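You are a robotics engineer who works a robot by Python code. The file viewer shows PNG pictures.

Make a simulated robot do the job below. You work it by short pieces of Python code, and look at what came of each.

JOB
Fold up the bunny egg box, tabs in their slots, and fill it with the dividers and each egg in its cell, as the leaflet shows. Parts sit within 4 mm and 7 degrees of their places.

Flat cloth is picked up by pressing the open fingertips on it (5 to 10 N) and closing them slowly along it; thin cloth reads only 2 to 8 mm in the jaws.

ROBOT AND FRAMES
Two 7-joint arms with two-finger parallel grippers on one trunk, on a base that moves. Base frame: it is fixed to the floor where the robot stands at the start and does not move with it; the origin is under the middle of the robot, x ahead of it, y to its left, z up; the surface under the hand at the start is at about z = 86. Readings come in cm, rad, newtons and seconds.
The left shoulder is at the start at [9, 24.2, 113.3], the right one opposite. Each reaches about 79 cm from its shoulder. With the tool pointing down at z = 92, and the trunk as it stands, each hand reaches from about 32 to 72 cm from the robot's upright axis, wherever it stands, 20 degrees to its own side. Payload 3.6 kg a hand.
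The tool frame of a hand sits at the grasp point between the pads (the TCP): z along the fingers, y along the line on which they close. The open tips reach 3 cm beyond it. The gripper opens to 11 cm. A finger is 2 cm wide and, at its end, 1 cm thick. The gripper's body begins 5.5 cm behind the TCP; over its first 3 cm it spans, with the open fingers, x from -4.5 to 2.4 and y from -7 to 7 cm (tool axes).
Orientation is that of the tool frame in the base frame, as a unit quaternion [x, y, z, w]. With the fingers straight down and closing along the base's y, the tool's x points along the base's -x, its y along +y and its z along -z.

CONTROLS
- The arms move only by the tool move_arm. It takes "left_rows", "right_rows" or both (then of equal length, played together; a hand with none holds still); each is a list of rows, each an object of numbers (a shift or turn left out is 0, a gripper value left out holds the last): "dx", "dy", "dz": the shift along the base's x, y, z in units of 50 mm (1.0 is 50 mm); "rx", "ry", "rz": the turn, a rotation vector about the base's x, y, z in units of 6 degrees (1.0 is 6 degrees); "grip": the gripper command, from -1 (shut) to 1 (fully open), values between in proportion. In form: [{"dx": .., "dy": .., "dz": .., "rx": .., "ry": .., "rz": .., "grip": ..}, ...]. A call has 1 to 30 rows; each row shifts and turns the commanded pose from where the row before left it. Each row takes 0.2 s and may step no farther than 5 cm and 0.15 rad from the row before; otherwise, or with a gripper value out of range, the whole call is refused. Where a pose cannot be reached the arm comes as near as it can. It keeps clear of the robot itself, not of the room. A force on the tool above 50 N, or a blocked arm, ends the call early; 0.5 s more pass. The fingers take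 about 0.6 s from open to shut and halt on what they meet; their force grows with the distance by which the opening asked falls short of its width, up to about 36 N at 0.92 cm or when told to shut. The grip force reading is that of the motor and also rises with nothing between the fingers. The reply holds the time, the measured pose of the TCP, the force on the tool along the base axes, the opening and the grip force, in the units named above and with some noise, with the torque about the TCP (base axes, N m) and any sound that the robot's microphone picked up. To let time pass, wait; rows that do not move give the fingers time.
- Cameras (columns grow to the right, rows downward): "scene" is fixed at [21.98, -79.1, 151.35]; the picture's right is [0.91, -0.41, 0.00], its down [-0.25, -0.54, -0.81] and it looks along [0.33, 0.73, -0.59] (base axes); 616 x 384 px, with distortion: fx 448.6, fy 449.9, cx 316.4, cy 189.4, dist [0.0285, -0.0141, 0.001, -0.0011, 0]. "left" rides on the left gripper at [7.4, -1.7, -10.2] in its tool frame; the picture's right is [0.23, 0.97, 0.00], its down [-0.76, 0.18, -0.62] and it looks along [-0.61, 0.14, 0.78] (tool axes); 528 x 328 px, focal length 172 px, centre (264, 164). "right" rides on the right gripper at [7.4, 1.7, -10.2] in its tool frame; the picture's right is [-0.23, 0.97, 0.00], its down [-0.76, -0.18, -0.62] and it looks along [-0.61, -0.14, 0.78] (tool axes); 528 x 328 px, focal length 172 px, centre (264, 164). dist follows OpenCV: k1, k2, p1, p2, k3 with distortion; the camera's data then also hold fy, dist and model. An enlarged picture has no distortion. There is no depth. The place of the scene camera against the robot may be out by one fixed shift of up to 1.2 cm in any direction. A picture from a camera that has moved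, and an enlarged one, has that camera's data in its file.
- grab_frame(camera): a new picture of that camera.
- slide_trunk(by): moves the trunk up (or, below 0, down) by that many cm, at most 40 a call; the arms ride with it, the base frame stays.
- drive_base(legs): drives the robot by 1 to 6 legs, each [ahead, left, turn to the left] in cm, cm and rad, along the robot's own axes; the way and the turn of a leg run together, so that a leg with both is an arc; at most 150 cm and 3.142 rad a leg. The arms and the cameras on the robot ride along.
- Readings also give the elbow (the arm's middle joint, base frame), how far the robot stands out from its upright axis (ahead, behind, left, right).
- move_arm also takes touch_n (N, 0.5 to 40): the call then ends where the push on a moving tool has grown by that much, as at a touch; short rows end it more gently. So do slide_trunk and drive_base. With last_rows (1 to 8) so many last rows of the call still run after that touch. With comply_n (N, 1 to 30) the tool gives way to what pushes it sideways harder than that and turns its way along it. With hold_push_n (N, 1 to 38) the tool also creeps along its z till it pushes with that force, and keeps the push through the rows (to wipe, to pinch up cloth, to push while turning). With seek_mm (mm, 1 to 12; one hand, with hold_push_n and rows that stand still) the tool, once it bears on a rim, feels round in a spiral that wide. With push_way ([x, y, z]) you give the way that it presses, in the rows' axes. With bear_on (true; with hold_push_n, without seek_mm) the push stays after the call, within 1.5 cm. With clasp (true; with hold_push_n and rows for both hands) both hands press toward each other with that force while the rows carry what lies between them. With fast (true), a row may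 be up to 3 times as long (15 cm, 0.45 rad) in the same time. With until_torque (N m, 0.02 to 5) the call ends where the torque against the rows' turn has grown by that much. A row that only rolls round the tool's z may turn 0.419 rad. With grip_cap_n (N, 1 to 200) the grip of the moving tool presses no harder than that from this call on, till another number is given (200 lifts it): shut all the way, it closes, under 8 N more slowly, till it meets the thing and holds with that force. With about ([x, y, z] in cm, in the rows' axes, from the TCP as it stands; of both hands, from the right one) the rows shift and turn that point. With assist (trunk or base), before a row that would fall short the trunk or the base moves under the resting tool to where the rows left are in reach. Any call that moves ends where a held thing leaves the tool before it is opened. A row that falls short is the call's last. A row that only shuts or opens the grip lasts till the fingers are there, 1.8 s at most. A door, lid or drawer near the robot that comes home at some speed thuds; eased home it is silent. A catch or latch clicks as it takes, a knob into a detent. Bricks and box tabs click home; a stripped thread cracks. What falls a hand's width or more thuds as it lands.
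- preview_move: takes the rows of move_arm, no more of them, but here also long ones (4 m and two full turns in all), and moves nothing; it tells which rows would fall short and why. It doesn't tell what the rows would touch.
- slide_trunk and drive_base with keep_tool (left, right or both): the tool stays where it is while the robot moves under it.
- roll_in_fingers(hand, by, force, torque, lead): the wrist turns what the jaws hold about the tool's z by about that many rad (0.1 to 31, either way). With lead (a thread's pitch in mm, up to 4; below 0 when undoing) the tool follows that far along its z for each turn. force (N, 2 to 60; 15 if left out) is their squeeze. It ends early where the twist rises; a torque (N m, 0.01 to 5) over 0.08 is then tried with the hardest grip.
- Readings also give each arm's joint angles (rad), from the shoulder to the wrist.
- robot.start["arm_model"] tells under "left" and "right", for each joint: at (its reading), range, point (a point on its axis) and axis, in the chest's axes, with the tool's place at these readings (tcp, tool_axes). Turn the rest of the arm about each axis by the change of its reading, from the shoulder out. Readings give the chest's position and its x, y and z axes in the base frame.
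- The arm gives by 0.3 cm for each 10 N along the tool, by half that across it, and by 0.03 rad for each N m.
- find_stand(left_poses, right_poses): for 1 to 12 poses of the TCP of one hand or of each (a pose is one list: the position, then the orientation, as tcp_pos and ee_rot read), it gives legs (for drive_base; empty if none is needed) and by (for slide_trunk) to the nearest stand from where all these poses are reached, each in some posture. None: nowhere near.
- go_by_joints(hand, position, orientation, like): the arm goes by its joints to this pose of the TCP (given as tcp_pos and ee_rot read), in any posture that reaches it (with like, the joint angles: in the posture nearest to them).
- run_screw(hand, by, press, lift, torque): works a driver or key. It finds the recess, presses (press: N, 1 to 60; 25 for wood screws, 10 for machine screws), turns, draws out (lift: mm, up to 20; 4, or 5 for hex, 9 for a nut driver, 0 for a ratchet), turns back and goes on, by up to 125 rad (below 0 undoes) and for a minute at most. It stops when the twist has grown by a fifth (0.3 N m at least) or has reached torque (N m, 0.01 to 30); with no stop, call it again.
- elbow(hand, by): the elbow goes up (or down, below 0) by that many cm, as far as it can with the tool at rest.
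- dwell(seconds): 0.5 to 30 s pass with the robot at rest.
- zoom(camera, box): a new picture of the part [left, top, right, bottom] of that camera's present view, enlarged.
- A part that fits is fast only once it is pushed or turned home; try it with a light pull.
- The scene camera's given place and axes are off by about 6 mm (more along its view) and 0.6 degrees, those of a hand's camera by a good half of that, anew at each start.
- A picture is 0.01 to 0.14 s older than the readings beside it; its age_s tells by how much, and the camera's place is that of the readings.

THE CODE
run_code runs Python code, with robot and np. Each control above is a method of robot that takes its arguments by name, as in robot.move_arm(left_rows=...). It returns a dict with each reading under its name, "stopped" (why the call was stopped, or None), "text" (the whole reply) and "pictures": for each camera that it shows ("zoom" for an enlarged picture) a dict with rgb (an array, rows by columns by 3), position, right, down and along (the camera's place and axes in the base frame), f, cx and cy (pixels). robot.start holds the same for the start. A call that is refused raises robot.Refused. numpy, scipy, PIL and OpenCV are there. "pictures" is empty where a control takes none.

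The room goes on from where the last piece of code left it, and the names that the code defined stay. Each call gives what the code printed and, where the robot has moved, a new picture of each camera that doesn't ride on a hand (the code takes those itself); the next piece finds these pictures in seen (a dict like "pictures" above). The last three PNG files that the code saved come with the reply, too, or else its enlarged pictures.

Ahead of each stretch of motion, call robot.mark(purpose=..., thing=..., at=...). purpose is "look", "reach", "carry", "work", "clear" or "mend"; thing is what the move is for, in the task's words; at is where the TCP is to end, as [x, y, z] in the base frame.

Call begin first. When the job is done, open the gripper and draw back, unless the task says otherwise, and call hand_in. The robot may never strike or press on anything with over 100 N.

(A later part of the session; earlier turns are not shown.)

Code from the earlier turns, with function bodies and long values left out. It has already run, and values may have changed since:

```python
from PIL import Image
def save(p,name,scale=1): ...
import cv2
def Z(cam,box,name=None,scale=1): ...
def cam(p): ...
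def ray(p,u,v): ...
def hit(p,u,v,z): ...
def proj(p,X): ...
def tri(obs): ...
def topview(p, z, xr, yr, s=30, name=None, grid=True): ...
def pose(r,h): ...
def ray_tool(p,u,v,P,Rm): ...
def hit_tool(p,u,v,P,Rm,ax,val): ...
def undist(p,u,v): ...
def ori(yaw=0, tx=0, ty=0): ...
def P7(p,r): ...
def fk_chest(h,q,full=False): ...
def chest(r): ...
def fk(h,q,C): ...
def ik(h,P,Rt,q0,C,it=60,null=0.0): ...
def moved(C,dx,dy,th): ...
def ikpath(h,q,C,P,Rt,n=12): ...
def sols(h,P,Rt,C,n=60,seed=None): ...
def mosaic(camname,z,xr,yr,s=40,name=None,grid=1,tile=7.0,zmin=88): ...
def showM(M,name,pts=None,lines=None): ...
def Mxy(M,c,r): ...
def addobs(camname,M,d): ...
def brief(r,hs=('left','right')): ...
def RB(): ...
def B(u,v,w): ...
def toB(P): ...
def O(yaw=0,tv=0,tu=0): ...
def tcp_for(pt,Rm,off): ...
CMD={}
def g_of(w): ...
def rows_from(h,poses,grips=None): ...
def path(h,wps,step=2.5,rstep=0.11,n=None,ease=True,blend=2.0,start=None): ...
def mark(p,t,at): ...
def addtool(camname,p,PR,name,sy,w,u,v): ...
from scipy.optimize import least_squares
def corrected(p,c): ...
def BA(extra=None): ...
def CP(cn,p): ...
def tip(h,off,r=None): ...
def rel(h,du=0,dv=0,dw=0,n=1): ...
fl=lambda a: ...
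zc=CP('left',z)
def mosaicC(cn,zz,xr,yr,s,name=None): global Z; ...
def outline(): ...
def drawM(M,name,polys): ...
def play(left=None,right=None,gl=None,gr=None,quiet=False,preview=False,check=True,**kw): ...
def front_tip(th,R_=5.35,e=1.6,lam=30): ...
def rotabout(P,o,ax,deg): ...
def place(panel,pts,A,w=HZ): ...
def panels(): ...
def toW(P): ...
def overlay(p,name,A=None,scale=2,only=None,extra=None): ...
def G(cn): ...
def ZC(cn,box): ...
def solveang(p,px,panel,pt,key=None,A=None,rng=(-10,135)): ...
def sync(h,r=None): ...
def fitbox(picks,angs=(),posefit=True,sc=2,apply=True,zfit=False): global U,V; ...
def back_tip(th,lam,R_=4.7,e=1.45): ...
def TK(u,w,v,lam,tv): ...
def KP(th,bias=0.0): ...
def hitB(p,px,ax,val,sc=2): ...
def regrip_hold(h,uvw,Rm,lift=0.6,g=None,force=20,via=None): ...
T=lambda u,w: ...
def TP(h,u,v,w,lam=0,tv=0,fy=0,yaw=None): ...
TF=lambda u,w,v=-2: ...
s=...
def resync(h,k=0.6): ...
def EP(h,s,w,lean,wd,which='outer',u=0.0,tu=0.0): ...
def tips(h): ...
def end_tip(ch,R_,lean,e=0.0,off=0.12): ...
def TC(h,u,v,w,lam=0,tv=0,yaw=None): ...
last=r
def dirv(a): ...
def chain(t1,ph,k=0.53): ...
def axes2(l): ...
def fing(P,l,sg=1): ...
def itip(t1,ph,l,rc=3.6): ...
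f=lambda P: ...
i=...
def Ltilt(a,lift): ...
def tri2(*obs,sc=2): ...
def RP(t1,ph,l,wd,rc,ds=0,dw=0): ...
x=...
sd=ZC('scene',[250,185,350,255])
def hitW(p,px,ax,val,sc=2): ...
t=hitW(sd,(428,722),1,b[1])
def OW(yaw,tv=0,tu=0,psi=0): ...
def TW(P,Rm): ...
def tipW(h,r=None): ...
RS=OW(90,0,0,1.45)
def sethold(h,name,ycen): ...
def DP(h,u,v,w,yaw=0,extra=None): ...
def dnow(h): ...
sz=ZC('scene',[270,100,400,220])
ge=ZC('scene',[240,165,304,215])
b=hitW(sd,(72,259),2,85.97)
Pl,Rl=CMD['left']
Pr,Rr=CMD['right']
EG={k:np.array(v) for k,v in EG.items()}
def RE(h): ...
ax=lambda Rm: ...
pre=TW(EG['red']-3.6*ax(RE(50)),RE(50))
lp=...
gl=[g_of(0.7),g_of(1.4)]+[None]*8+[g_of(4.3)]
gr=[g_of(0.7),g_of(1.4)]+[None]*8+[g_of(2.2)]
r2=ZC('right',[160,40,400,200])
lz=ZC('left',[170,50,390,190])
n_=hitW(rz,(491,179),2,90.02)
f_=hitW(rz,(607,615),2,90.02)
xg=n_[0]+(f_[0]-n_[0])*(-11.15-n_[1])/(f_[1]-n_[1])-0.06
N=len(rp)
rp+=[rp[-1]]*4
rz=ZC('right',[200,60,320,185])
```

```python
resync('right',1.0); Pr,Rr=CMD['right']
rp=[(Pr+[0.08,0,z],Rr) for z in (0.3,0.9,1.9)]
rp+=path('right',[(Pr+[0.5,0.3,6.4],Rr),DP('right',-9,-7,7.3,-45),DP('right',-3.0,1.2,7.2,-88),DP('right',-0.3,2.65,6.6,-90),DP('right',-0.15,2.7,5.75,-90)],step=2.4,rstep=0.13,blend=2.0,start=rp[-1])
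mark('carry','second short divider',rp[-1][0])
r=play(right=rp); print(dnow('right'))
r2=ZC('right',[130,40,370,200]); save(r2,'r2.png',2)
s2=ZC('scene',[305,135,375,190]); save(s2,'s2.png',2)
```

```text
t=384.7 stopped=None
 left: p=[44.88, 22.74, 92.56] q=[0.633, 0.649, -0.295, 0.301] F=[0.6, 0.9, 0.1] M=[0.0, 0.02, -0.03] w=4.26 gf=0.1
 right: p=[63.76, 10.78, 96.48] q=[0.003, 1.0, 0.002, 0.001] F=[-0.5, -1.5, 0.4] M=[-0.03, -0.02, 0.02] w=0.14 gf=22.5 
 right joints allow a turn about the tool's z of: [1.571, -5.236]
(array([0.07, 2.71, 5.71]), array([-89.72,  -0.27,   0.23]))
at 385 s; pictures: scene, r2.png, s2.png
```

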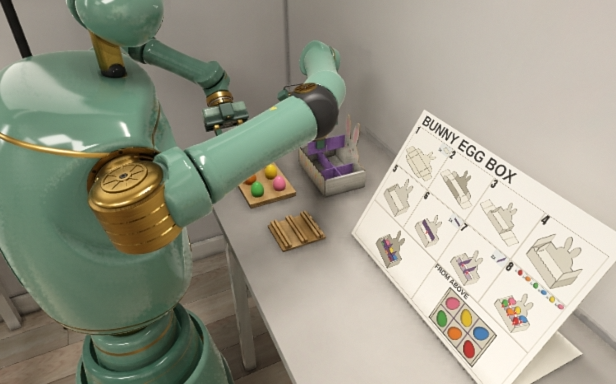

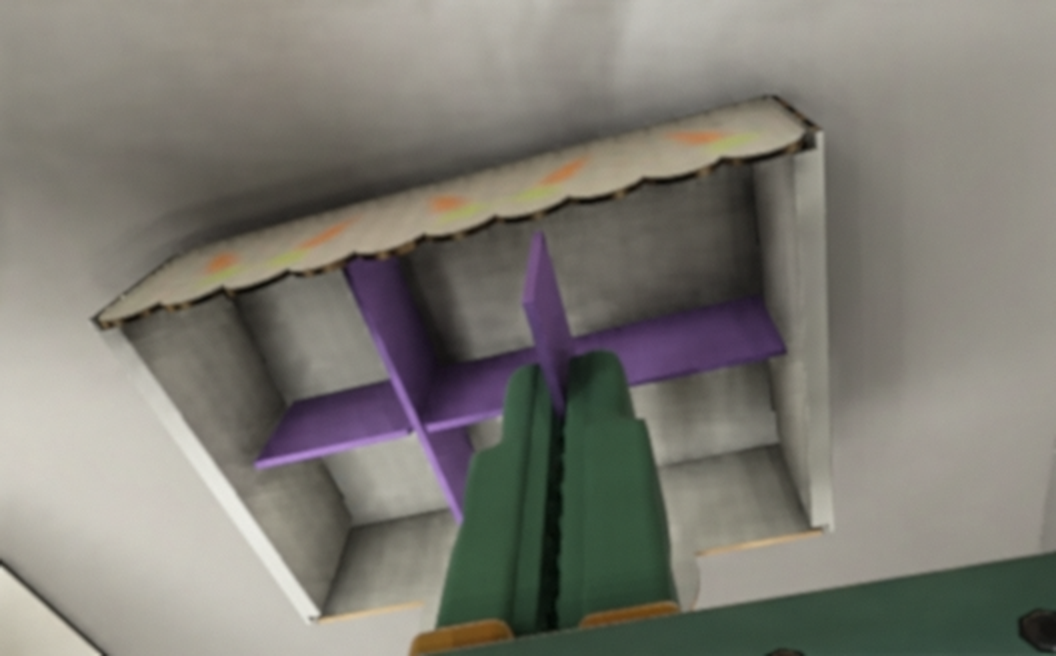

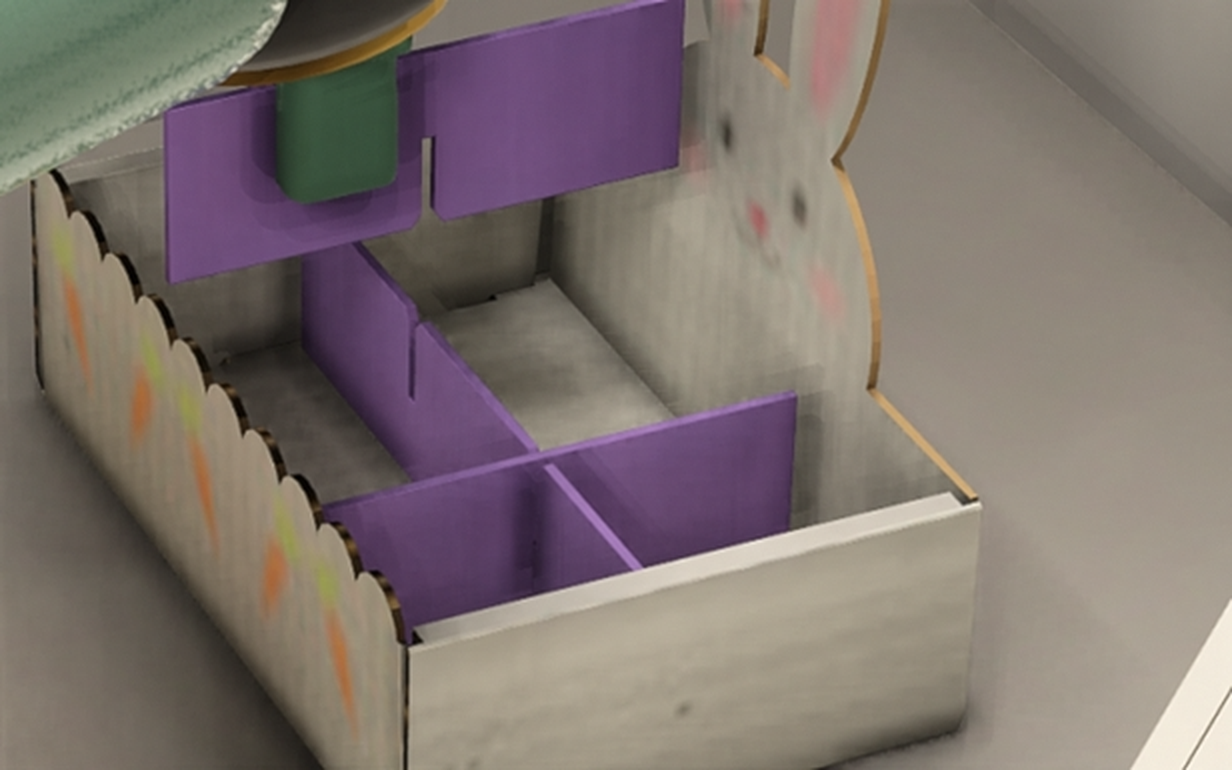

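```python
c,a=dnow('right')
print('scene: short slot',hitB(s2,(428,219),2,c[2]+0.12).round(2),hitB(s2,(428,219),1,2.6).round(2),'long slot',hitB(s2,(419,314),2,3.77).round(2),hitB(s2,(419,314),0,-0.13).round(2))
print('right cam: short',hitB(r2,(539,232),2,c[2]+0.1).round(2),hitB(r2,(528,305),2,c[2]+3.68).round(2))
for nm,px,w in [('L right top',(256,466),3.77),('L left top',(786,350),3.77),('cross',(418,429),3.77),('s1 front',(350,272),3.77),('s1 back',(460,520),3.77),('L left bot',(759,296),0.17),('L right bot',(294,401),0.17),
   ('wall R front',(95,320),4.67),('wall R back',(314,621),4.67),('wall L front',(820,130),4.67),('wall L back',(829,528),4.67)]:
    print(nm,hitB(r2,px,2,w).round(2))
```

```text
scene: short slot [0.02 2.64 5.83] [-0.    2.6   5.86] long slot [-0.1   2.72  3.77] [-0.13  2.65  3.82]
right cam: short [-5.31  2.45  5.81] [-5.27  2.42  9.39]
L right top [-0.23 -7.7   3.77]
L left top [-0.31  7.61  3.77]
cross [-0.3  -2.62  3.77]
s1 front [-4.88 -2.51  3.77]
s1 back [ 3.13 -2.61  3.77]
L left bot [-0.3   7.61  0.17]
L right bot [-0.3  -7.69  0.17]
wall R front [-5.5  -8.55  4.67]
wall R back [ 5.45 -8.47  4.67]
wall L front [-5.58  8.4   4.67]
wall L back [5.36 8.34 4.67]
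at 385 s; pictures: none, as the robot has not moved
```

```python
resync('right',1.0)
rp=[DP('right',0.09,2.78,w,-89.9) for w in (5.5,5.1,4.65,4.25,3.9,3.6,3.25,2.85,2.45,2.1,1.8,1.5,1.15,0.8,0.5,0.25,0.05)]
mark('carry','second short divider',rp[-1][0])
r=play(right=rp,touch_n=4.0); print(dnow('right'))
s2=ZC('scene',[305,135,375,190]); save(s2,'s2.png',2)
r2=ZC('right',[110,40,390,200]); save(r2,'r2.png',2)
```

```text
t=388.4 stopped=None
 left: p=[44.86, 22.74, 92.57] q=[0.632, 0.65, -0.295, 0.302] F=[0.7, -0.6, 0.6] M=[-0.01, 0.01, -0.03] w=4.26 gf=0.1
 right: p=[63.64, 10.88, 90.74] q=[0.009, 1.0, -0.001, -0.001] F=[0.5, 0.2, 1.9] M=[0.02, -0.01, -0.01] w=0.14 gf=22.5 
 right joints allow a turn about the tool's z of: [1.571, -4.887]
(array([-0.07,  2.75, -0.04]), array([-9.041e+01, -5.000e-02, -1.200e-01]))
at 388 s; pictures: scene, s2.png, r2.png
```

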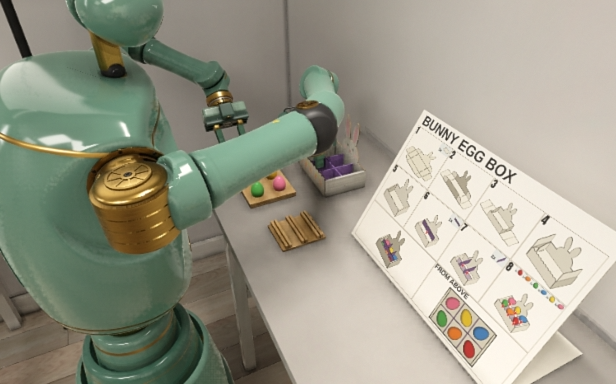

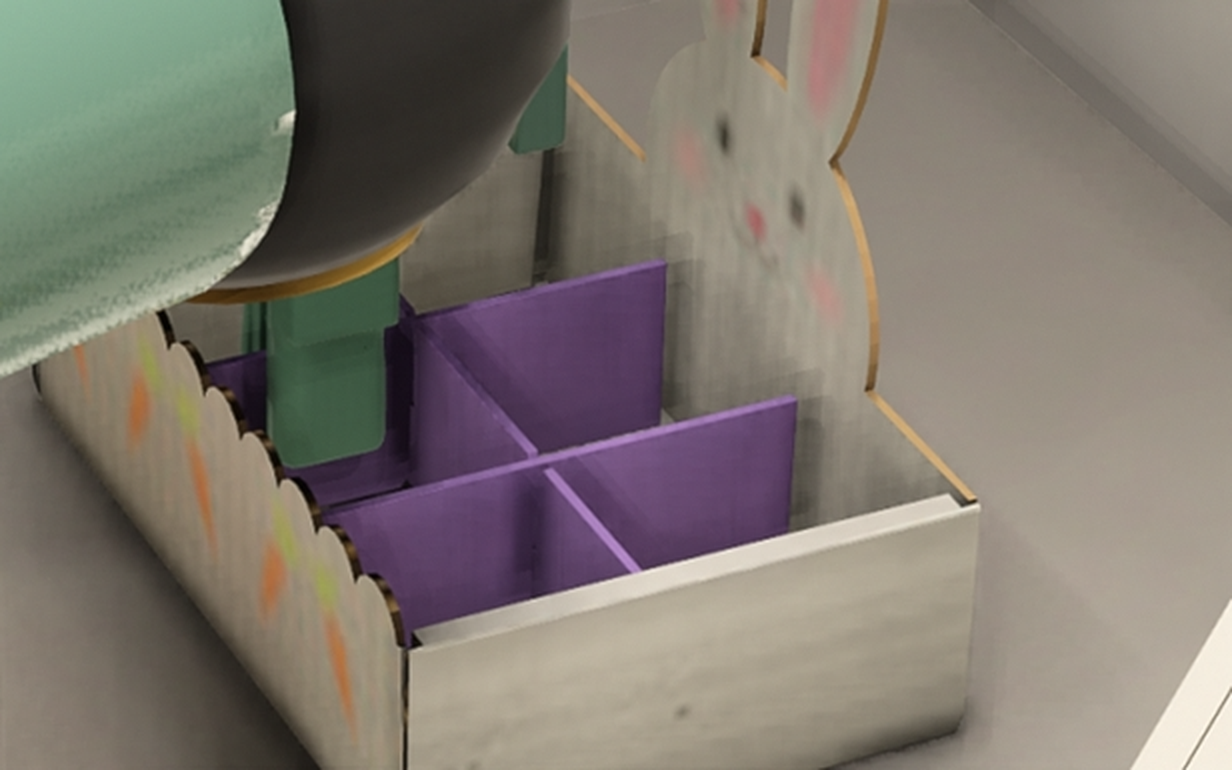

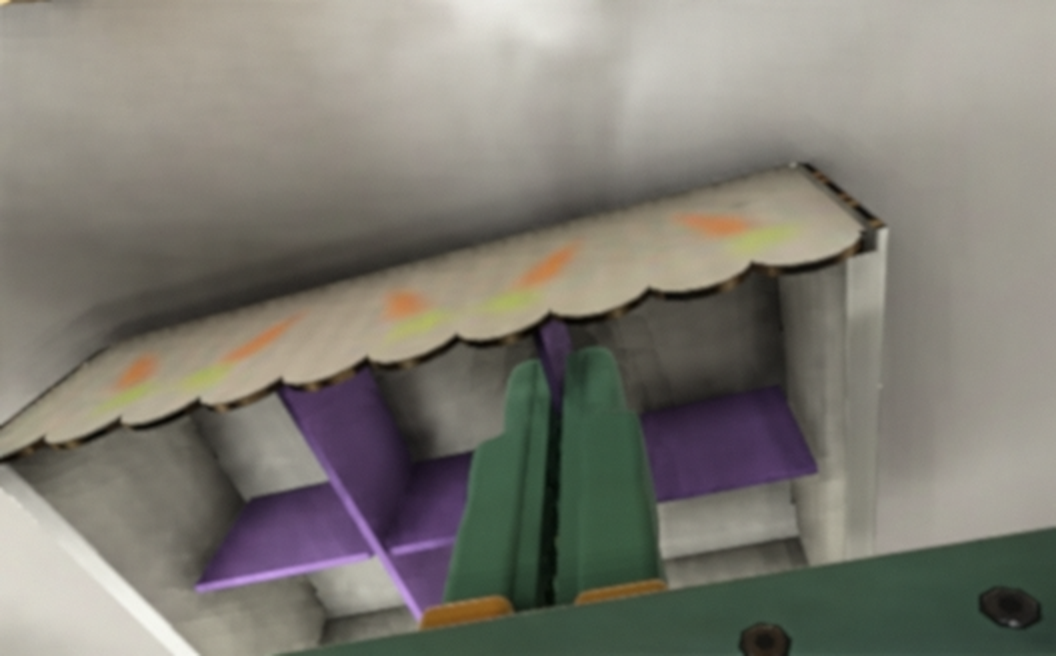

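```python
Pr,Rr=CMD['right']
rp=[(Pr,Rr),(Pr+[0,0,0.05],Rr),(Pr+[0,0,0.1],Rr),(Pr+[0,0,0.6],Rr),(Pr+[0,0,1.8],Rr),(Pr+[0,0,3.6],Rr),(Pr+[0,0,5.2],Rr),(Pr+[-0.3,-0.5,6.5],Rr)]
mark('clear','second short divider (let go)',rp[-1][0])
play(right=rp,gr=[g_of(0.7),g_of(1.4)],quiet=True)
r2=ZC('right',[130,40,370,200]); save(r2,'r2.png',2)
rp=path('right',[TW([55,-6,97],OW(10)),TW([50,-25,97],OW(25)),TW([49,-42,95.5],OW(30))],step=4.2,blend=5)
mark('clear','right hand (out of the way)',rp[-1][0])
r=play(right=rp)
se=ZC('scene',[222,145,306,210]); save(se,'se.png',2)
sb=ZC('scene',[295,110,385,200]); save(sb,'sb.png',2)
```

```text
t=394.7 stopped=None
 left: p=[44.86, 22.72, 92.57] q=[0.632, 0.65, -0.295, 0.302] F=[-0.7, 0.6, 0.6] M=[-0.01, 0.01, 0.02] w=4.26 gf=0.1
 right: p=[48.85, -41.96, 98.44] q=[-0.257, 0.966, 0.002, -0.002] F=[-0.2, 0.4, -0.2] M=[0.0, 0.02, -0.01] w=1.33 gf=0.0 
 right joints allow a turn about the tool's z of: [2.094, -3.665]
at 395 s; pictures: scene, r2.png, se.png, sb.png
```

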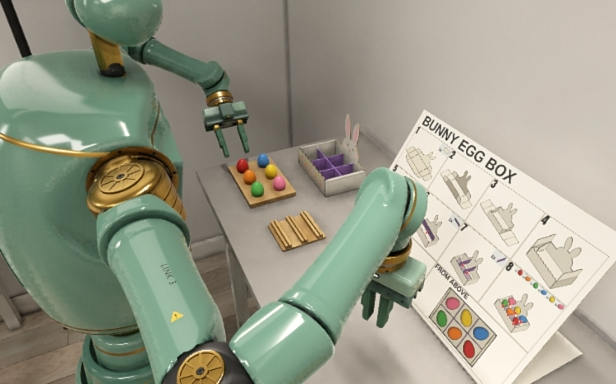

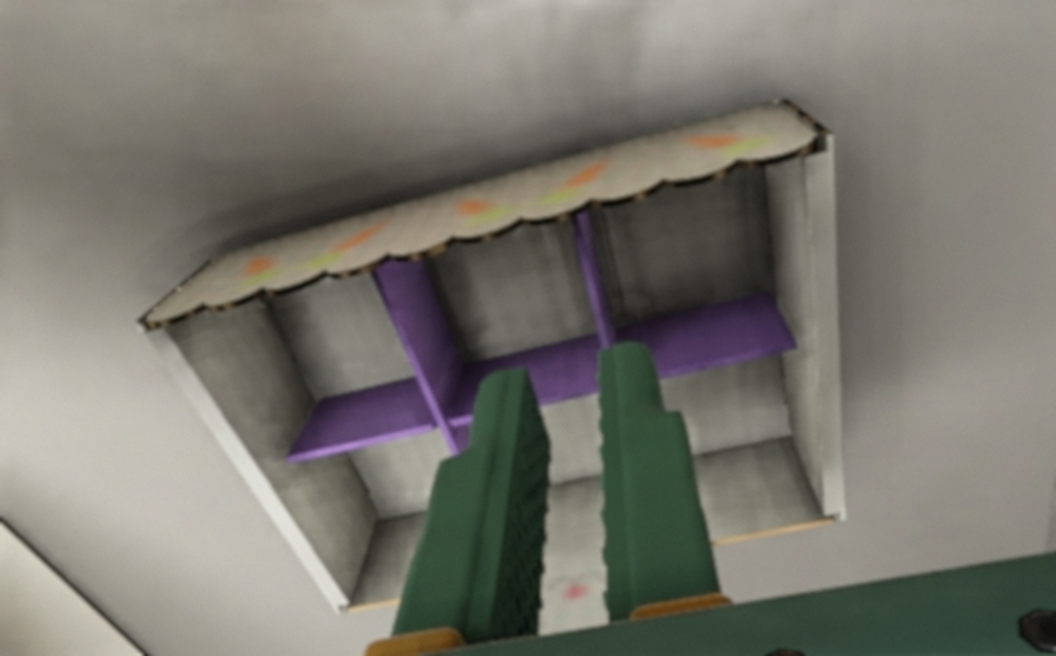

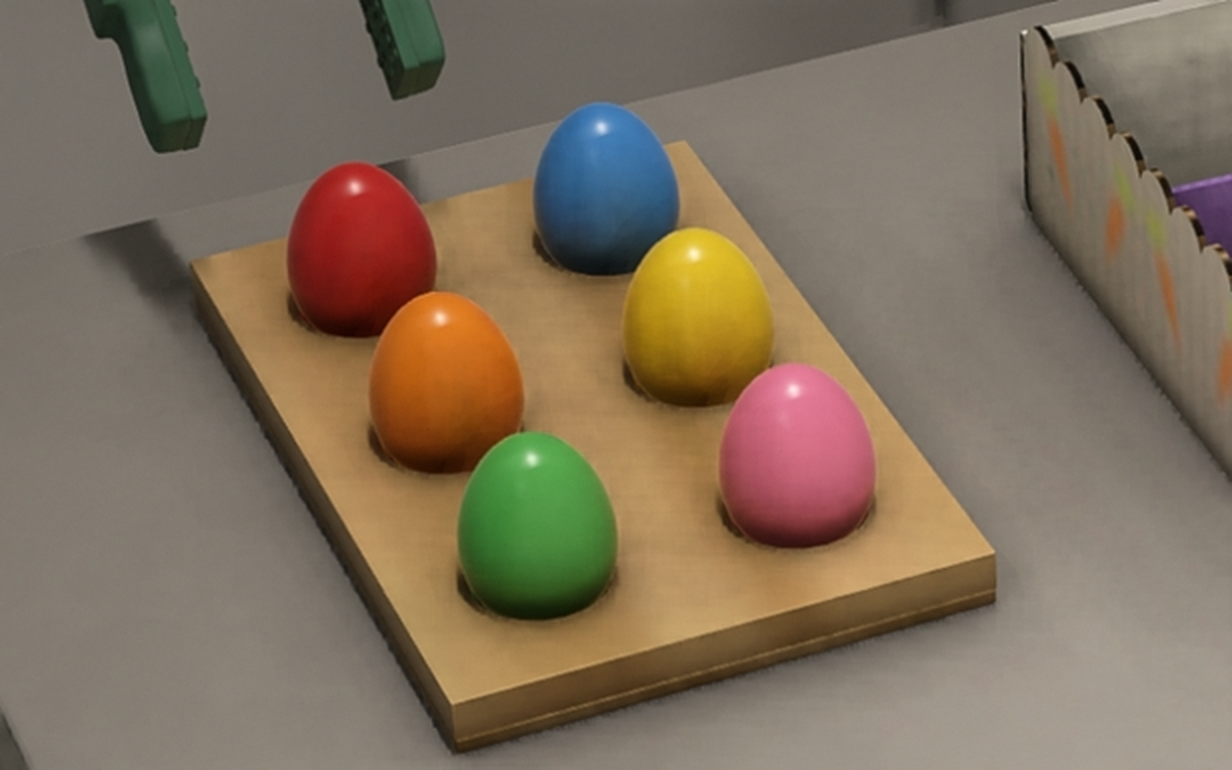

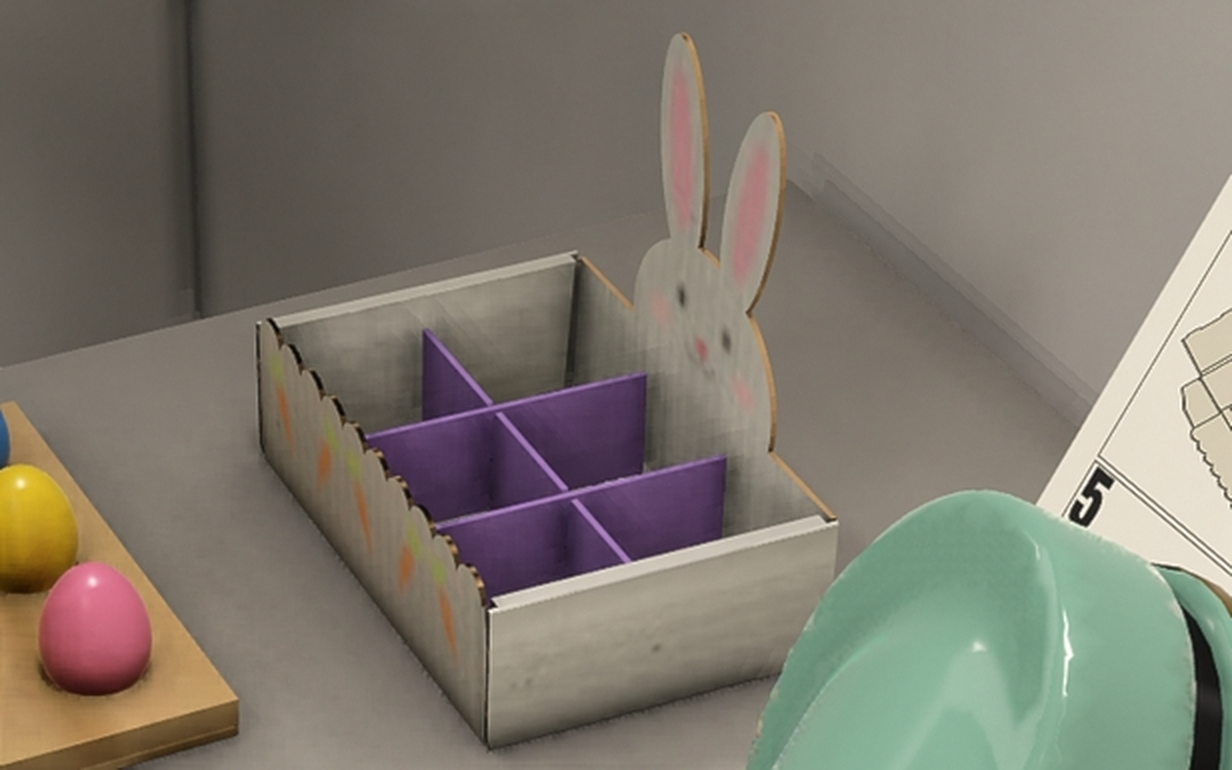

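```python
from scipy.spatial import ConvexHull
HUE=dict(red=(172,5),orange=(7,17),yellow=(19,32),green=(45,80),blue=(95,115),pink=(160,174))
def emask(p,nm,seed,smin=None,sc=2):
    hsv=cv2.cvtColor(np.ascontiguousarray(p['rgb']).astype(np.uint8),cv2.COLOR_RGB2HSV).astype(int); H,S,Vv=hsv[...,0],hsv[...,1],hsv[...,2]
    a,b=HUE[nm]; m=((H>=a)&(H<=b)) if a<b else ((H>=a)|(H<=b))
    m&=S>(smin or dict(red=130,orange=175,yellow=170,green=90,blue=80,pink=70)[nm]); m&=Vv>25
    m=cv2.morphologyEx(m.astype(np.uint8),cv2.MORPH_OPEN,np.ones((3,3),np.uint8))
    n,lab=cv2.connectedComponents(m); k=lab[int(seed[1]/sc),int(seed[0]/sc)]
    m=(lab==k).astype(np.uint8); c=max(cv2.findContours(m,cv2.RETR_EXTERNAL,cv2.CHAIN_APPROX_NONE)[0],key=len)
    return c[:,0].astype(float)
ESH=[1.56,4.2,0.12]
def ecloud(C,e,sh=None):
    R_,L_,k=sh or ESH; th=np.linspace(0,np.pi,41); t=np.cos(th); rr=R_*np.sin(th)*(1-k*t); a=np.linspace(0,2*np.pi,48,endpoint=False)
    e=np.array(e,float)/np.linalg.norm(e); b1=np.cross(e,[0.3,0.5,0.1]); b1/=np.linalg.norm(b1); b2=np.cross(e,b1)
    return (np.array(C)+(t*L_/2)[:,None,None]*e+rr[:,None,None]*(np.cos(a)[None,:,None]*b1+np.sin(a)[None,:,None]*b2)).reshape(-1,3)
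def sdist(p,pts,C,e,sh=None):
    h=ConvexHull(proj(p,ecloud(C,e,sh))); return (pts@h.equations[:,:2].T+h.equations[:,2]).max(1)*np.linalg.norm(np.array(C)-p['position'])/p['f']
def edraw(p,name,eggs,pts=(),sc=2):
    im=np.array(save(p,name,sc))
    for C,e in eggs:
        q=proj(p,ecloud(C,e)); q=q[ConvexHull(q).vertices]; cv2.polylines(im,[np.round(((q+.5)*sc-.5)*8).astype(np.int32)],True,(0,255,255),1,cv2.LINE_AA,3)
    for P in pts:
        for x,y in P[::2]: cv2.circle(im,(int((x+.5)*sc),int((y+.5)*sc)),1,(255,255,255),-1)
    Image.fromarray(im).save(name)
lz=ZC('left',[225,85,345,165])
save(lz,'lz.png',2)
seeds=dict(red=(360,260),orange=(445,385),green=(537,530),blue=(605,195),yellow=(697,320),pink=(797,460))
CS={k:emask(se,k,v) for k,v in seeds.items()}
edraw(se,'se.png',[],list(CS.values()))
```

```text
at 395 s; pictures: lz.png, se.png
```

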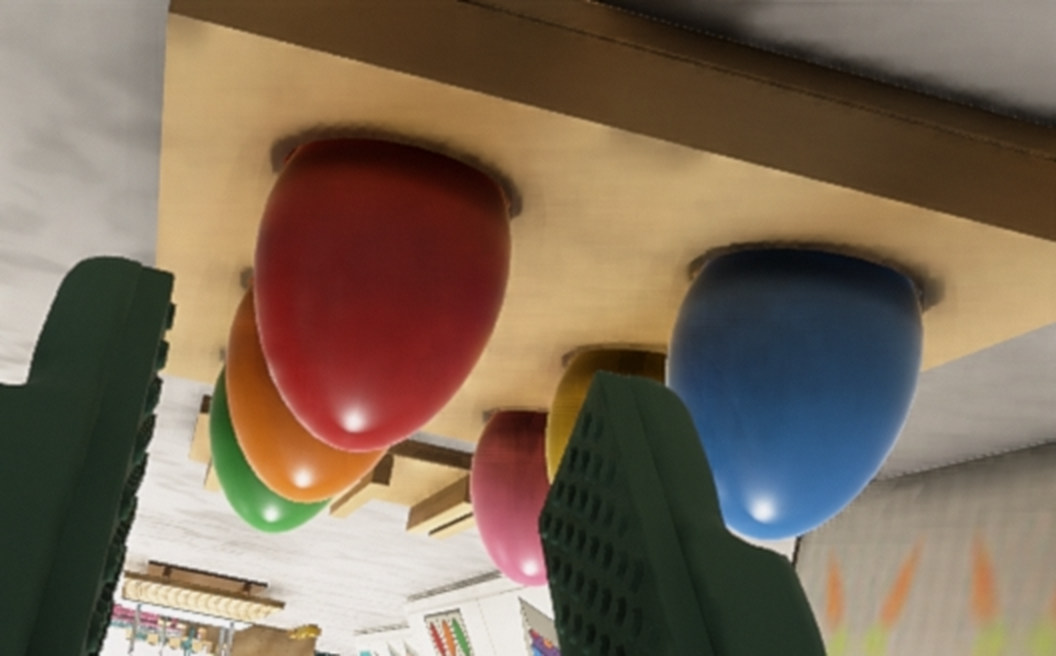

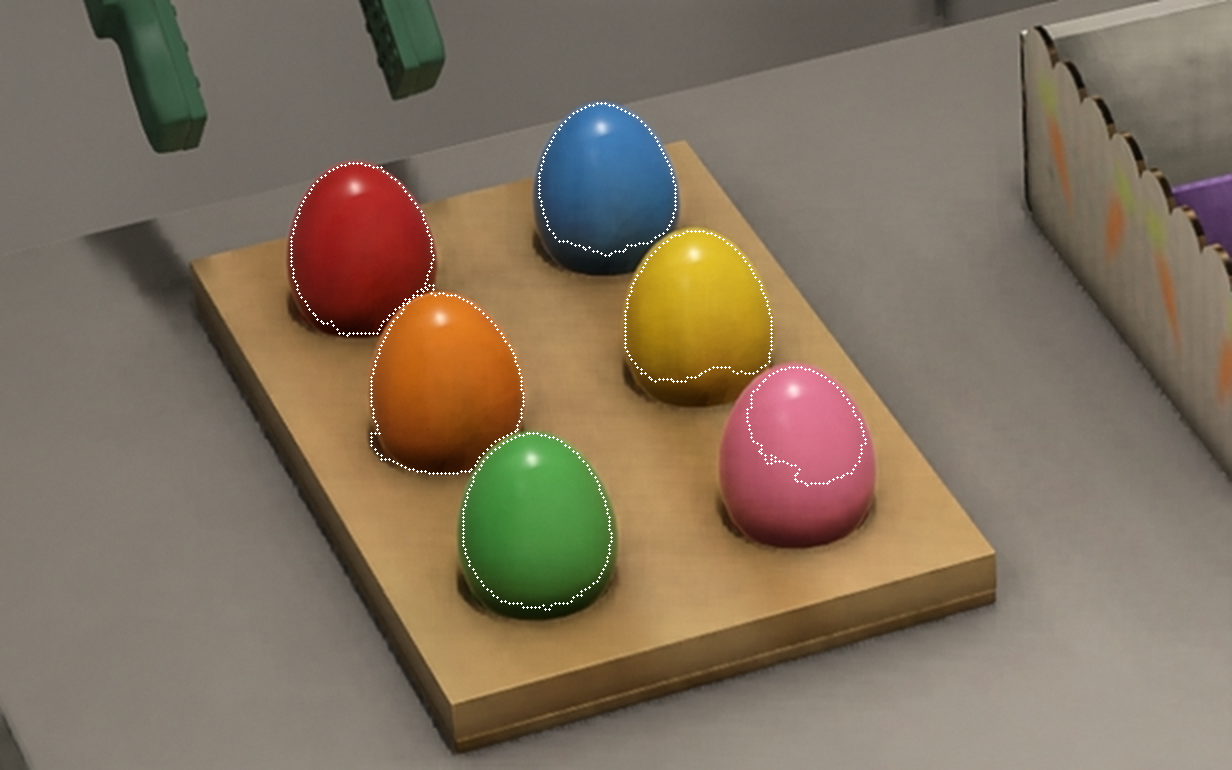

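```python
def PX(l): return (np.array(l,float)+.5)/2-.5
pk_s=dict(red=[(355,162),(287,262),(437,262),(305,196),(410,194),(292,228),(431,226),(300,308)],
 blue=[(601,102),(533,198),(680,200),(552,133),(652,131),(538,165),(674,165),(545,243)],
 orange=[(441,292),(370,393),(525,395),(389,325),(497,325),(375,358),(518,358),(382,440)],
 yellow=[(694,227),(623,326),(774,328),(642,260),(747,258),(628,292),(767,290),(634,372)],
 green=[(532,432),(458,535),(618,537),(478,465),(589,464),(463,500),(611,500),(470,583),(607,583)],
 pink=[(795,363),(719,465),(875,467),(739,397),(850,396),(725,430),(869,430),(731,512),(865,512)])
pk_l=dict(red=[(254,290),(262,200),(511,240),(505,300),(470,372),(420,428),(362,452),(310,430),(270,365),(277,170),(505,200)],
 blue=[(667,375),(675,325),(693,280),(922,325),(915,380),(880,462),(830,520),(780,540),(735,530)])
names=list(pk_s)
def res(x):
    sh=x[:3]; z=86.27+x[1]/2+x[3]; out=[]
    for i,k in enumerate(names):
        C=[x[4+2*i],x[5+2*i],z]; out+=list(sdist(se,PX(pk_s[k]),C,[0,0,1],sh))
        if k in pk_l: out+=list(sdist(lz,PX(pk_l[k]),np.array(C)+x[16:19],[0,0,1],sh))
    return np.r_[out,x[16:19]*0.1,x[3]*0.3]
x0=np.r_[1.56,4.2,0.12,0,np.array([EG[k][:2] for k in names]).ravel(),0,0,0]
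s=least_squares(res,x0,diff_step=None,x_scale=1); x=s.x
print('shape',x[:4].round(3),'left offset',x[16:19].round(2),'rms',np.sqrt(np.mean(s.fun**2)).round(3))
ESH=list(x[:3]); zc=86.27+x[1]/2+x[3]
EC={k:np.array([x[4+2*i],x[5+2*i],zc]) for i,k in enumerate(names)}; print({k:v.round(2) for k,v in EC.items()})
edraw(se,'se.png',[(v,[0,0,1]) for v in EC.values()]); edraw(lz,'lz.png',[(v+x[16:19],[0,0,1]) for v in EC.values()])
R_,L_,k_=ESH; th=np.linspace(0,np.pi,2001); t=np.cos(th); rr=R_*np.sin(th)*(1-k_*t); zz=t*L_/2
com=(rr**2*zz*np.sin(th)).sum()/(rr**2*np.sin(th)).sum(); i=rr.argmax(); print('com',com,'widest',zz[i],rr[i])
for a in (-30,-20,-15,-10,-5,0,5,10,20,45,90):
    ar=np.radians(a); print(a,round((rr*np.cos(ar)-(zz-com)*np.sin(ar)).max(),4),end='; ')
```

```text
Traceback (most recent call last):
  File "code139", line 18, in <module>
    s=least_squares(res,x0,diff_step=None,x_scale=1); x=s.x
  File "code139", line 14, in res
    C=[x[4+2*i],x[5+2*i],z]; out+=list(sdist(se,PX(pk_s[k]),C,[0,0,1],sh))
                                       ~~~~~^^^^^^^^^^^^^^^^^^^^^^^^^^^^^
  File "code138", line 17, in sdist
    h=ConvexHull(proj(p,ecloud(C,e,sh))); return (pts@h.equations[:,:2].T+h.equations[:,2]).max(1)*np.linalg.norm(np.array(C)-p['position'])/p['f']
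                        ~~~~~~^^^^^^^^
  File "code138", line 13, in ecloud
    R_,L_,k=sh or ESH; th=np.linspace(0,np.pi,41); t=np.cos(th); rr=R_*np.sin(th)*(1-k*t); a=np.linspace(0,2*np.pi,48,endpoint=False)
            ^^^^^^^^^
ValueError: The truth value of an array with more than one element is ambiguous. Use a.any() or a.all()
at 395 s; pictures: none, as the robot has not moved
```

```python
def res(x):
    sh=list(x[:3]); z=86.27+x[1]/2+x[3]; out=[]
    for i,k in enumerate(names):
        C=[x[4+2*i],x[5+2*i],z]; out+=list(sdist(se,PX(pk_s[k]),C,[0,0,1],sh))
        if k in pk_l: out+=list(sdist(lz,PX(pk_l[k]),np.array(C)+x[16:19],[0,0,1],sh))
    return np.r_[out,x[16:19]*0.1,x[3]*0.3]
s=least_squares(res,x0); x=s.x
print('shape',x[:4].round(3),'left offset',x[16:19].round(2),'rms',np.sqrt(np.mean(s.fun**2)).round(3))
ESH=list(x[:3]); zc=86.27+x[1]/2+x[3]; LOFF=x[16:19].copy()
EC={k:np.array([x[4+2*i],x[5+2*i],zc]) for i,k in enumerate(names)}; print({k:v.round(2) for k,v in EC.items()})
edraw(se,'se.png',[(v,[0,0,1]) for v in EC.values()]); edraw(lz,'lz.png',[(v+LOFF,[0,0,1]) for v in EC.values()])
R_,L_,k_=ESH; th=np.linspace(0,np.pi,2001); t=np.cos(th); rr=R_*np.sin(th)*(1-k_*t); zz=t*L_/2
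com=(rr**2*zz*np.sin(th)).sum()/(rr**2*np.sin(th)).sum(); i=rr.argmax(); print('com',com,'widest',zz[i],rr[i])
for a in (-30,-20,-15,-10,-5,0,5,10,20,45,90):
    ar=np.radians(a); print(a,round((rr*np.cos(ar)-(zz-com)*np.sin(ar)).max(),4),end='; ')
```

```text
shape [1.585 4.239 0.156 0.044] left offset [-0.05 -0.17  0.07] rms 0.017
{'red': array([45.26, 17.65, 88.43]), 'blue': array([50.87, 17.75, 88.43]), 'orange': array([45.4 , 11.99, 88.43]), 'yellow': array([51.03, 12.2 , 88.43]), 'green': array([45.54,  6.4 , 88.43]), 'pink': array([51.17,  6.56, 88.43])}
com -0.13135313608805194 widest -0.3151282587516485 1.6032709622789099
-30 1.6973; -20 1.6176; -15 1.5968; -10 1.5884; -5 1.5912; 0 1.6033; 5 1.6227; 10 1.6476; 20 1.7075; 45 1.8627; 90 1.9883;
at 395 s; pictures: se.png, lz.png
```

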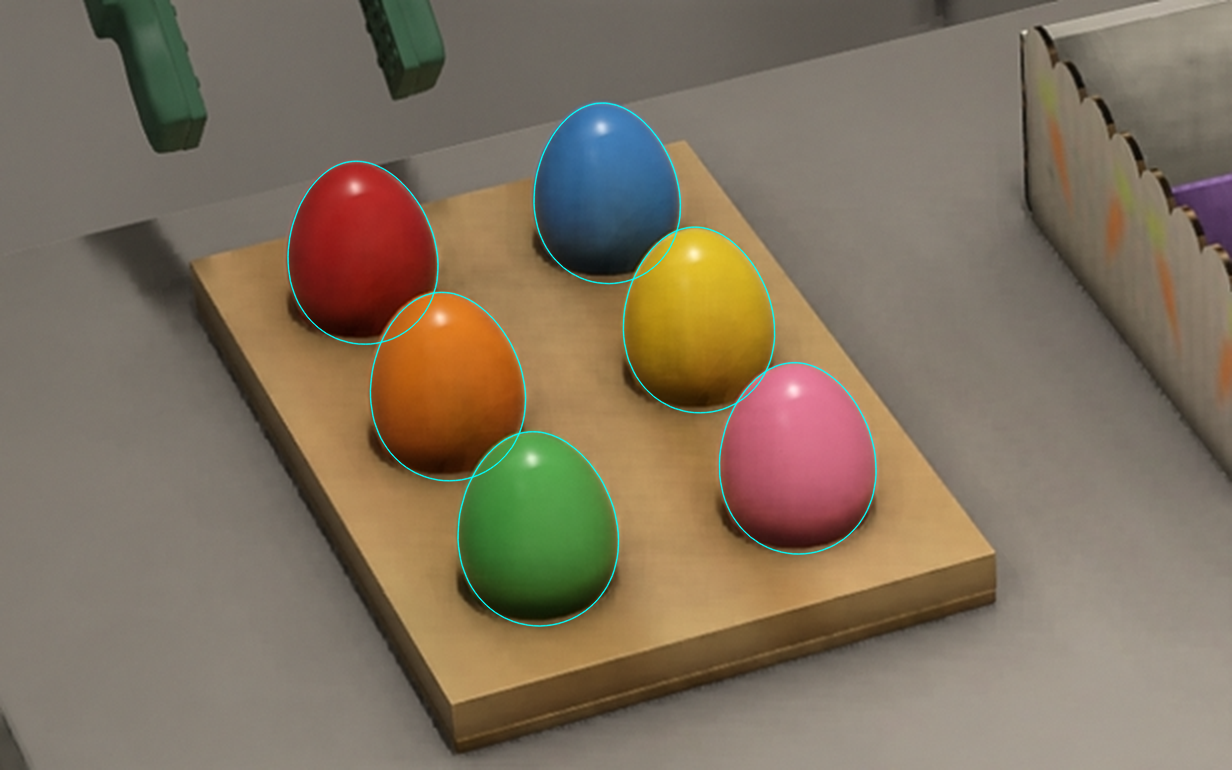

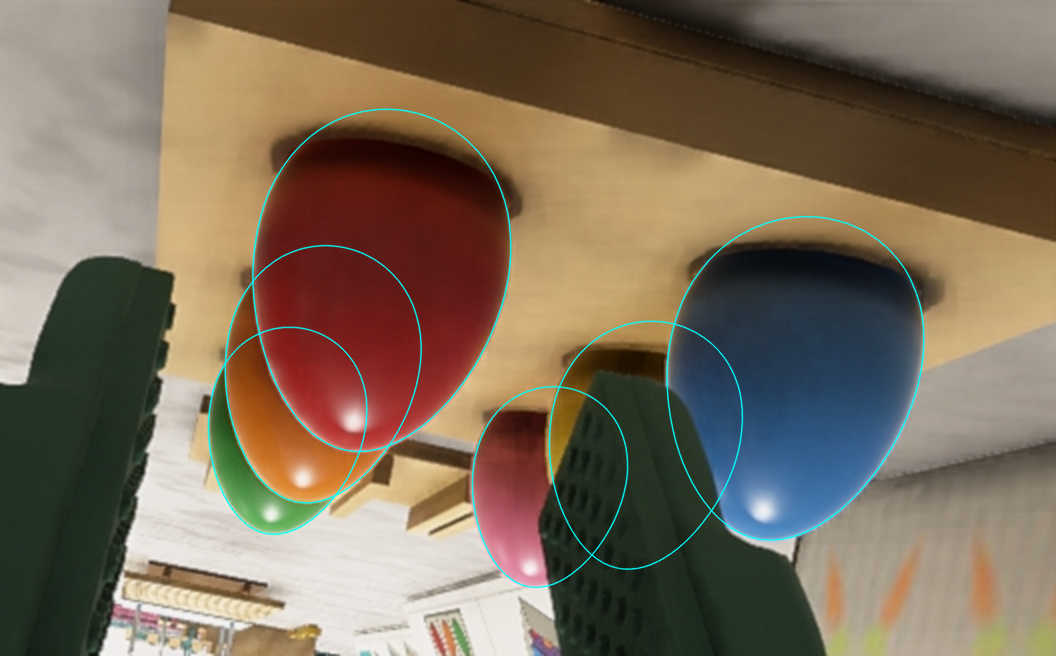

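```python
def boxedges(x,y,z):
    P=np.array([[a,b,c] for a in x for b in y for c in z]); E=[(i,j) for i in range(8) for j in range(i) if bin(i^j).count('1')==1]; return [P[[i,j]] for i,j in E]
def handlines(wd):
    L=boxedges((-2.4,2.4),(-5.5,5.5),(-8.5,-5.5))+boxedges((-2.4,2.4),(-5.3,5.3),(-12.5,-8.5))+boxedges((-4.5,-2.4),(-2,2),(-12,-5.5))
    for s_ in (1,-1): L+=boxedges((-0.85,1.1),(s_*wd/2,s_*(wd/2+1.05)),(0.54,2.94))
    return L
def drawhand(p,h,name,sc=2):
    P,Rm=pose(last,h); im=np.array(save(p,name,sc))
    for l in handlines(last[h+'_width']):
        q=(proj(p,P+Rm.apply(l))+.5)*sc-.5; cv2.line(im,tuple(np.round(q[0]*8).astype(int)),tuple(np.round(q[1]*8).astype(int)),(255,60,0),1,cv2.LINE_AA,3)
    Image.fromarray(im).save(name)
hz=ZC('scene',[175,80,285,165]); drawhand(hz,'left','hl.png'); save(hz,'hl0.png',2)
hr=ZC('scene',[330,225,470,335]); drawhand(hr,'right','hr.png')
```

```text
at 395 s; pictures: hl.png, hl0.png, hr.png
```

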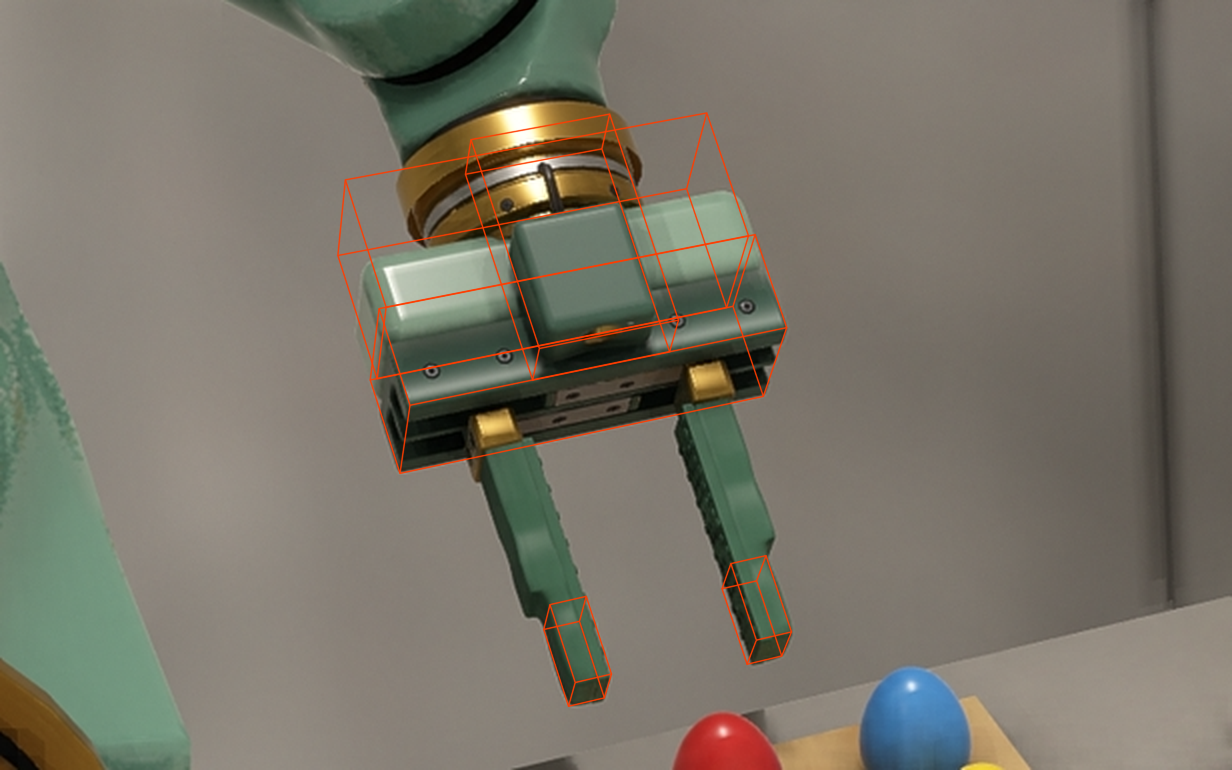

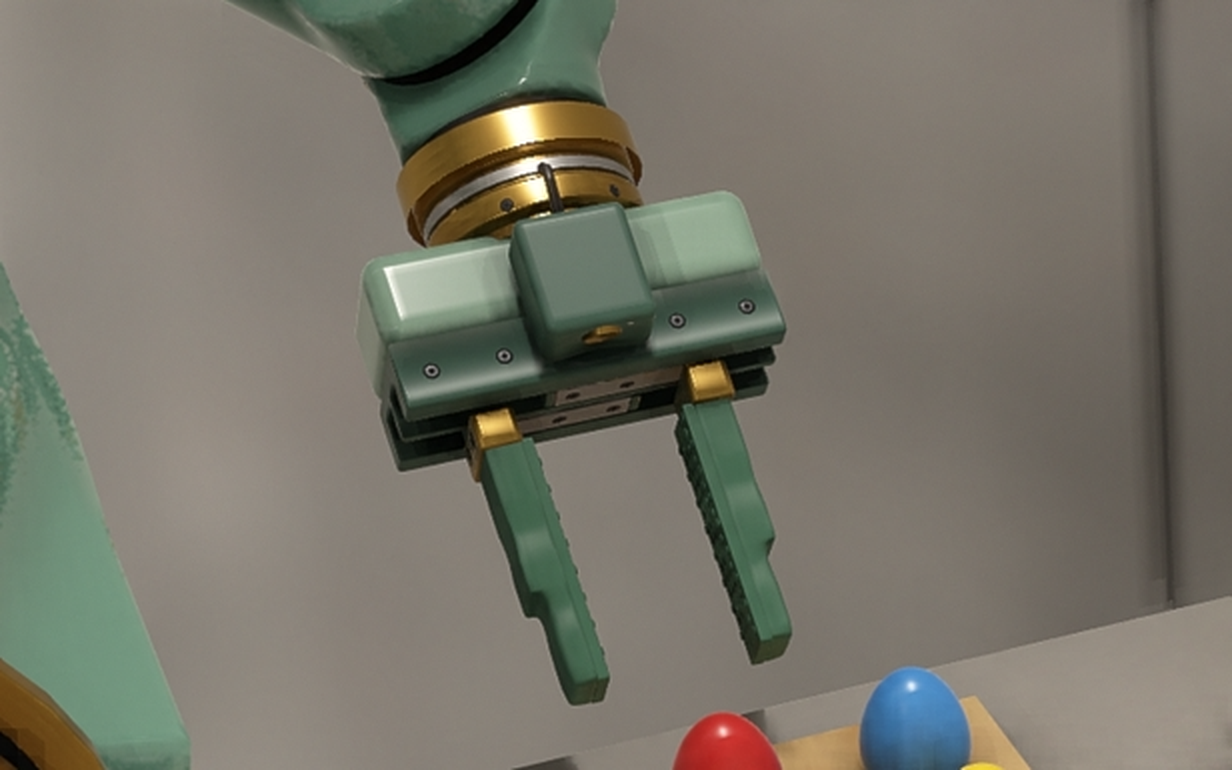

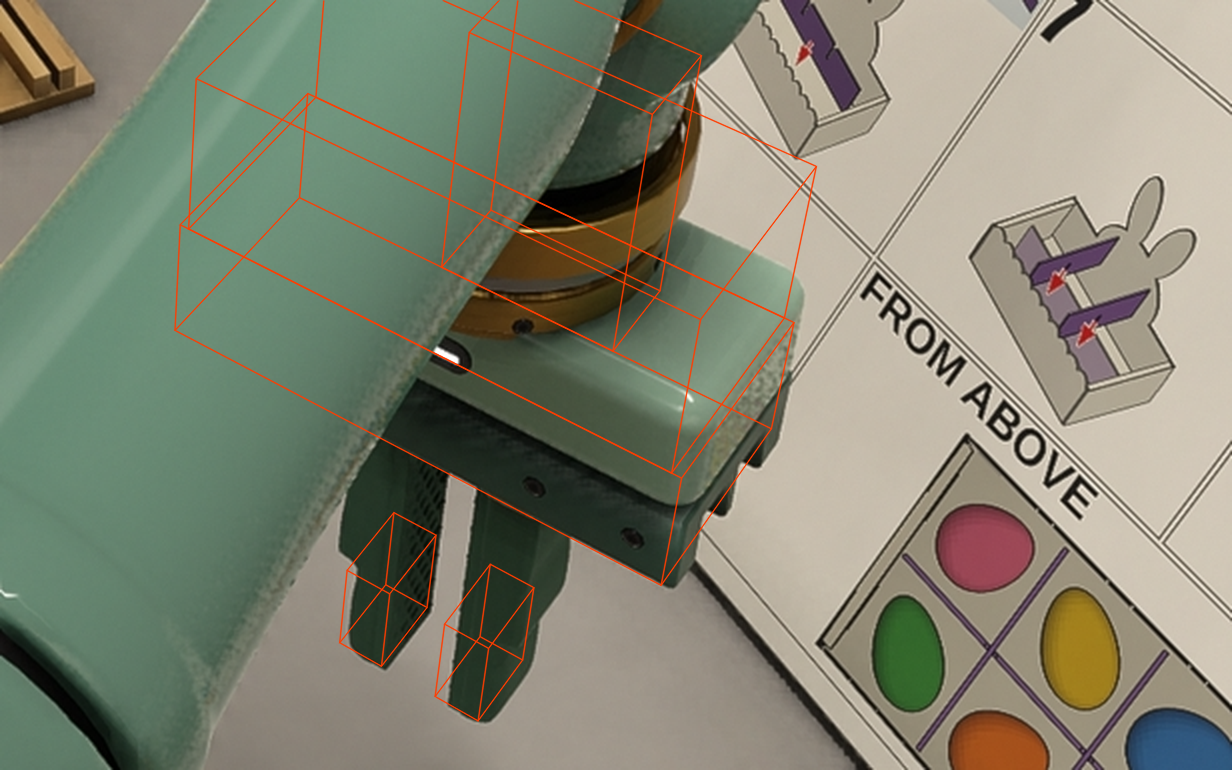

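```python
picks=[(sb,(489,747),'B',(-5.42,-8.6),0.0),(sb,(490,610),'R1',(-5.42,-13.1),0.0),(sb,(837,521),'R1',(5.42,-13.1),0.0),(sb,(577,252),'L1',(5.42,13.1),0.0),(sb,(258,323),'L1',(-5.42,13.1),0.0),(sb,(261,452),'B',(-5.42,8.6),0.0),
       (r2,(138,322),'R1',(-5.42,-13.1),0.085),(r2,(342,610),'R1',(5.42,-13.1),0.085),(r2,(830,134),'L1',(-5.42,13.1),0.085),(r2,(842,518),'L1',(5.42,13.1),0.085)]
fitbox(picks[:6],apply=False); fitbox(picks[6:],apply=False); fitbox(picks,apply=True)
for nm,px in [('L left end',(427,329)),('cross L',(494,409)),('cross R',(570,493)),('s2 back',(645,375)),('s1 back',(724,458)),('s2 front',(368,438)),('s1 front',(438,527)),('L right',(628,559))]: print(nm,hitB(sb,px,2,3.77).round(2))
from matplotlib.path import Path as MP
```

```text
box [65.89  8.37] -0.44 {} err [0.04 0.11 0.13 0.11 0.09 0.13]
box [65.7   8.03] -0.17 {} err [0.06 0.1  0.06 0.1 ]
box [65.77  8.15] -0.44 {} err [0.19 0.24 0.27 0.1  0.05 0.01 0.17 0.01 0.21 0.15]
L left end [-0.13  7.62  3.77]
cross L [-0.19  2.51  3.77]
cross R [-0.09 -2.58  3.77]
s2 back [4.87 2.43 3.77]
s1 back [ 4.91 -2.71  3.77]
s2 front [-4.32  2.54  3.77]
s1 front [-4.36 -2.66  3.77]
L right [-0.07 -6.34  3.77]
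Traceback (most recent call last):
  File "code142", line 5, in <module>
    from matplotlib.path import Path as MP
ModuleNotFoundError: No module named 'matplotlib'
at 395 s; pictures: none, as the robot has not moved
```

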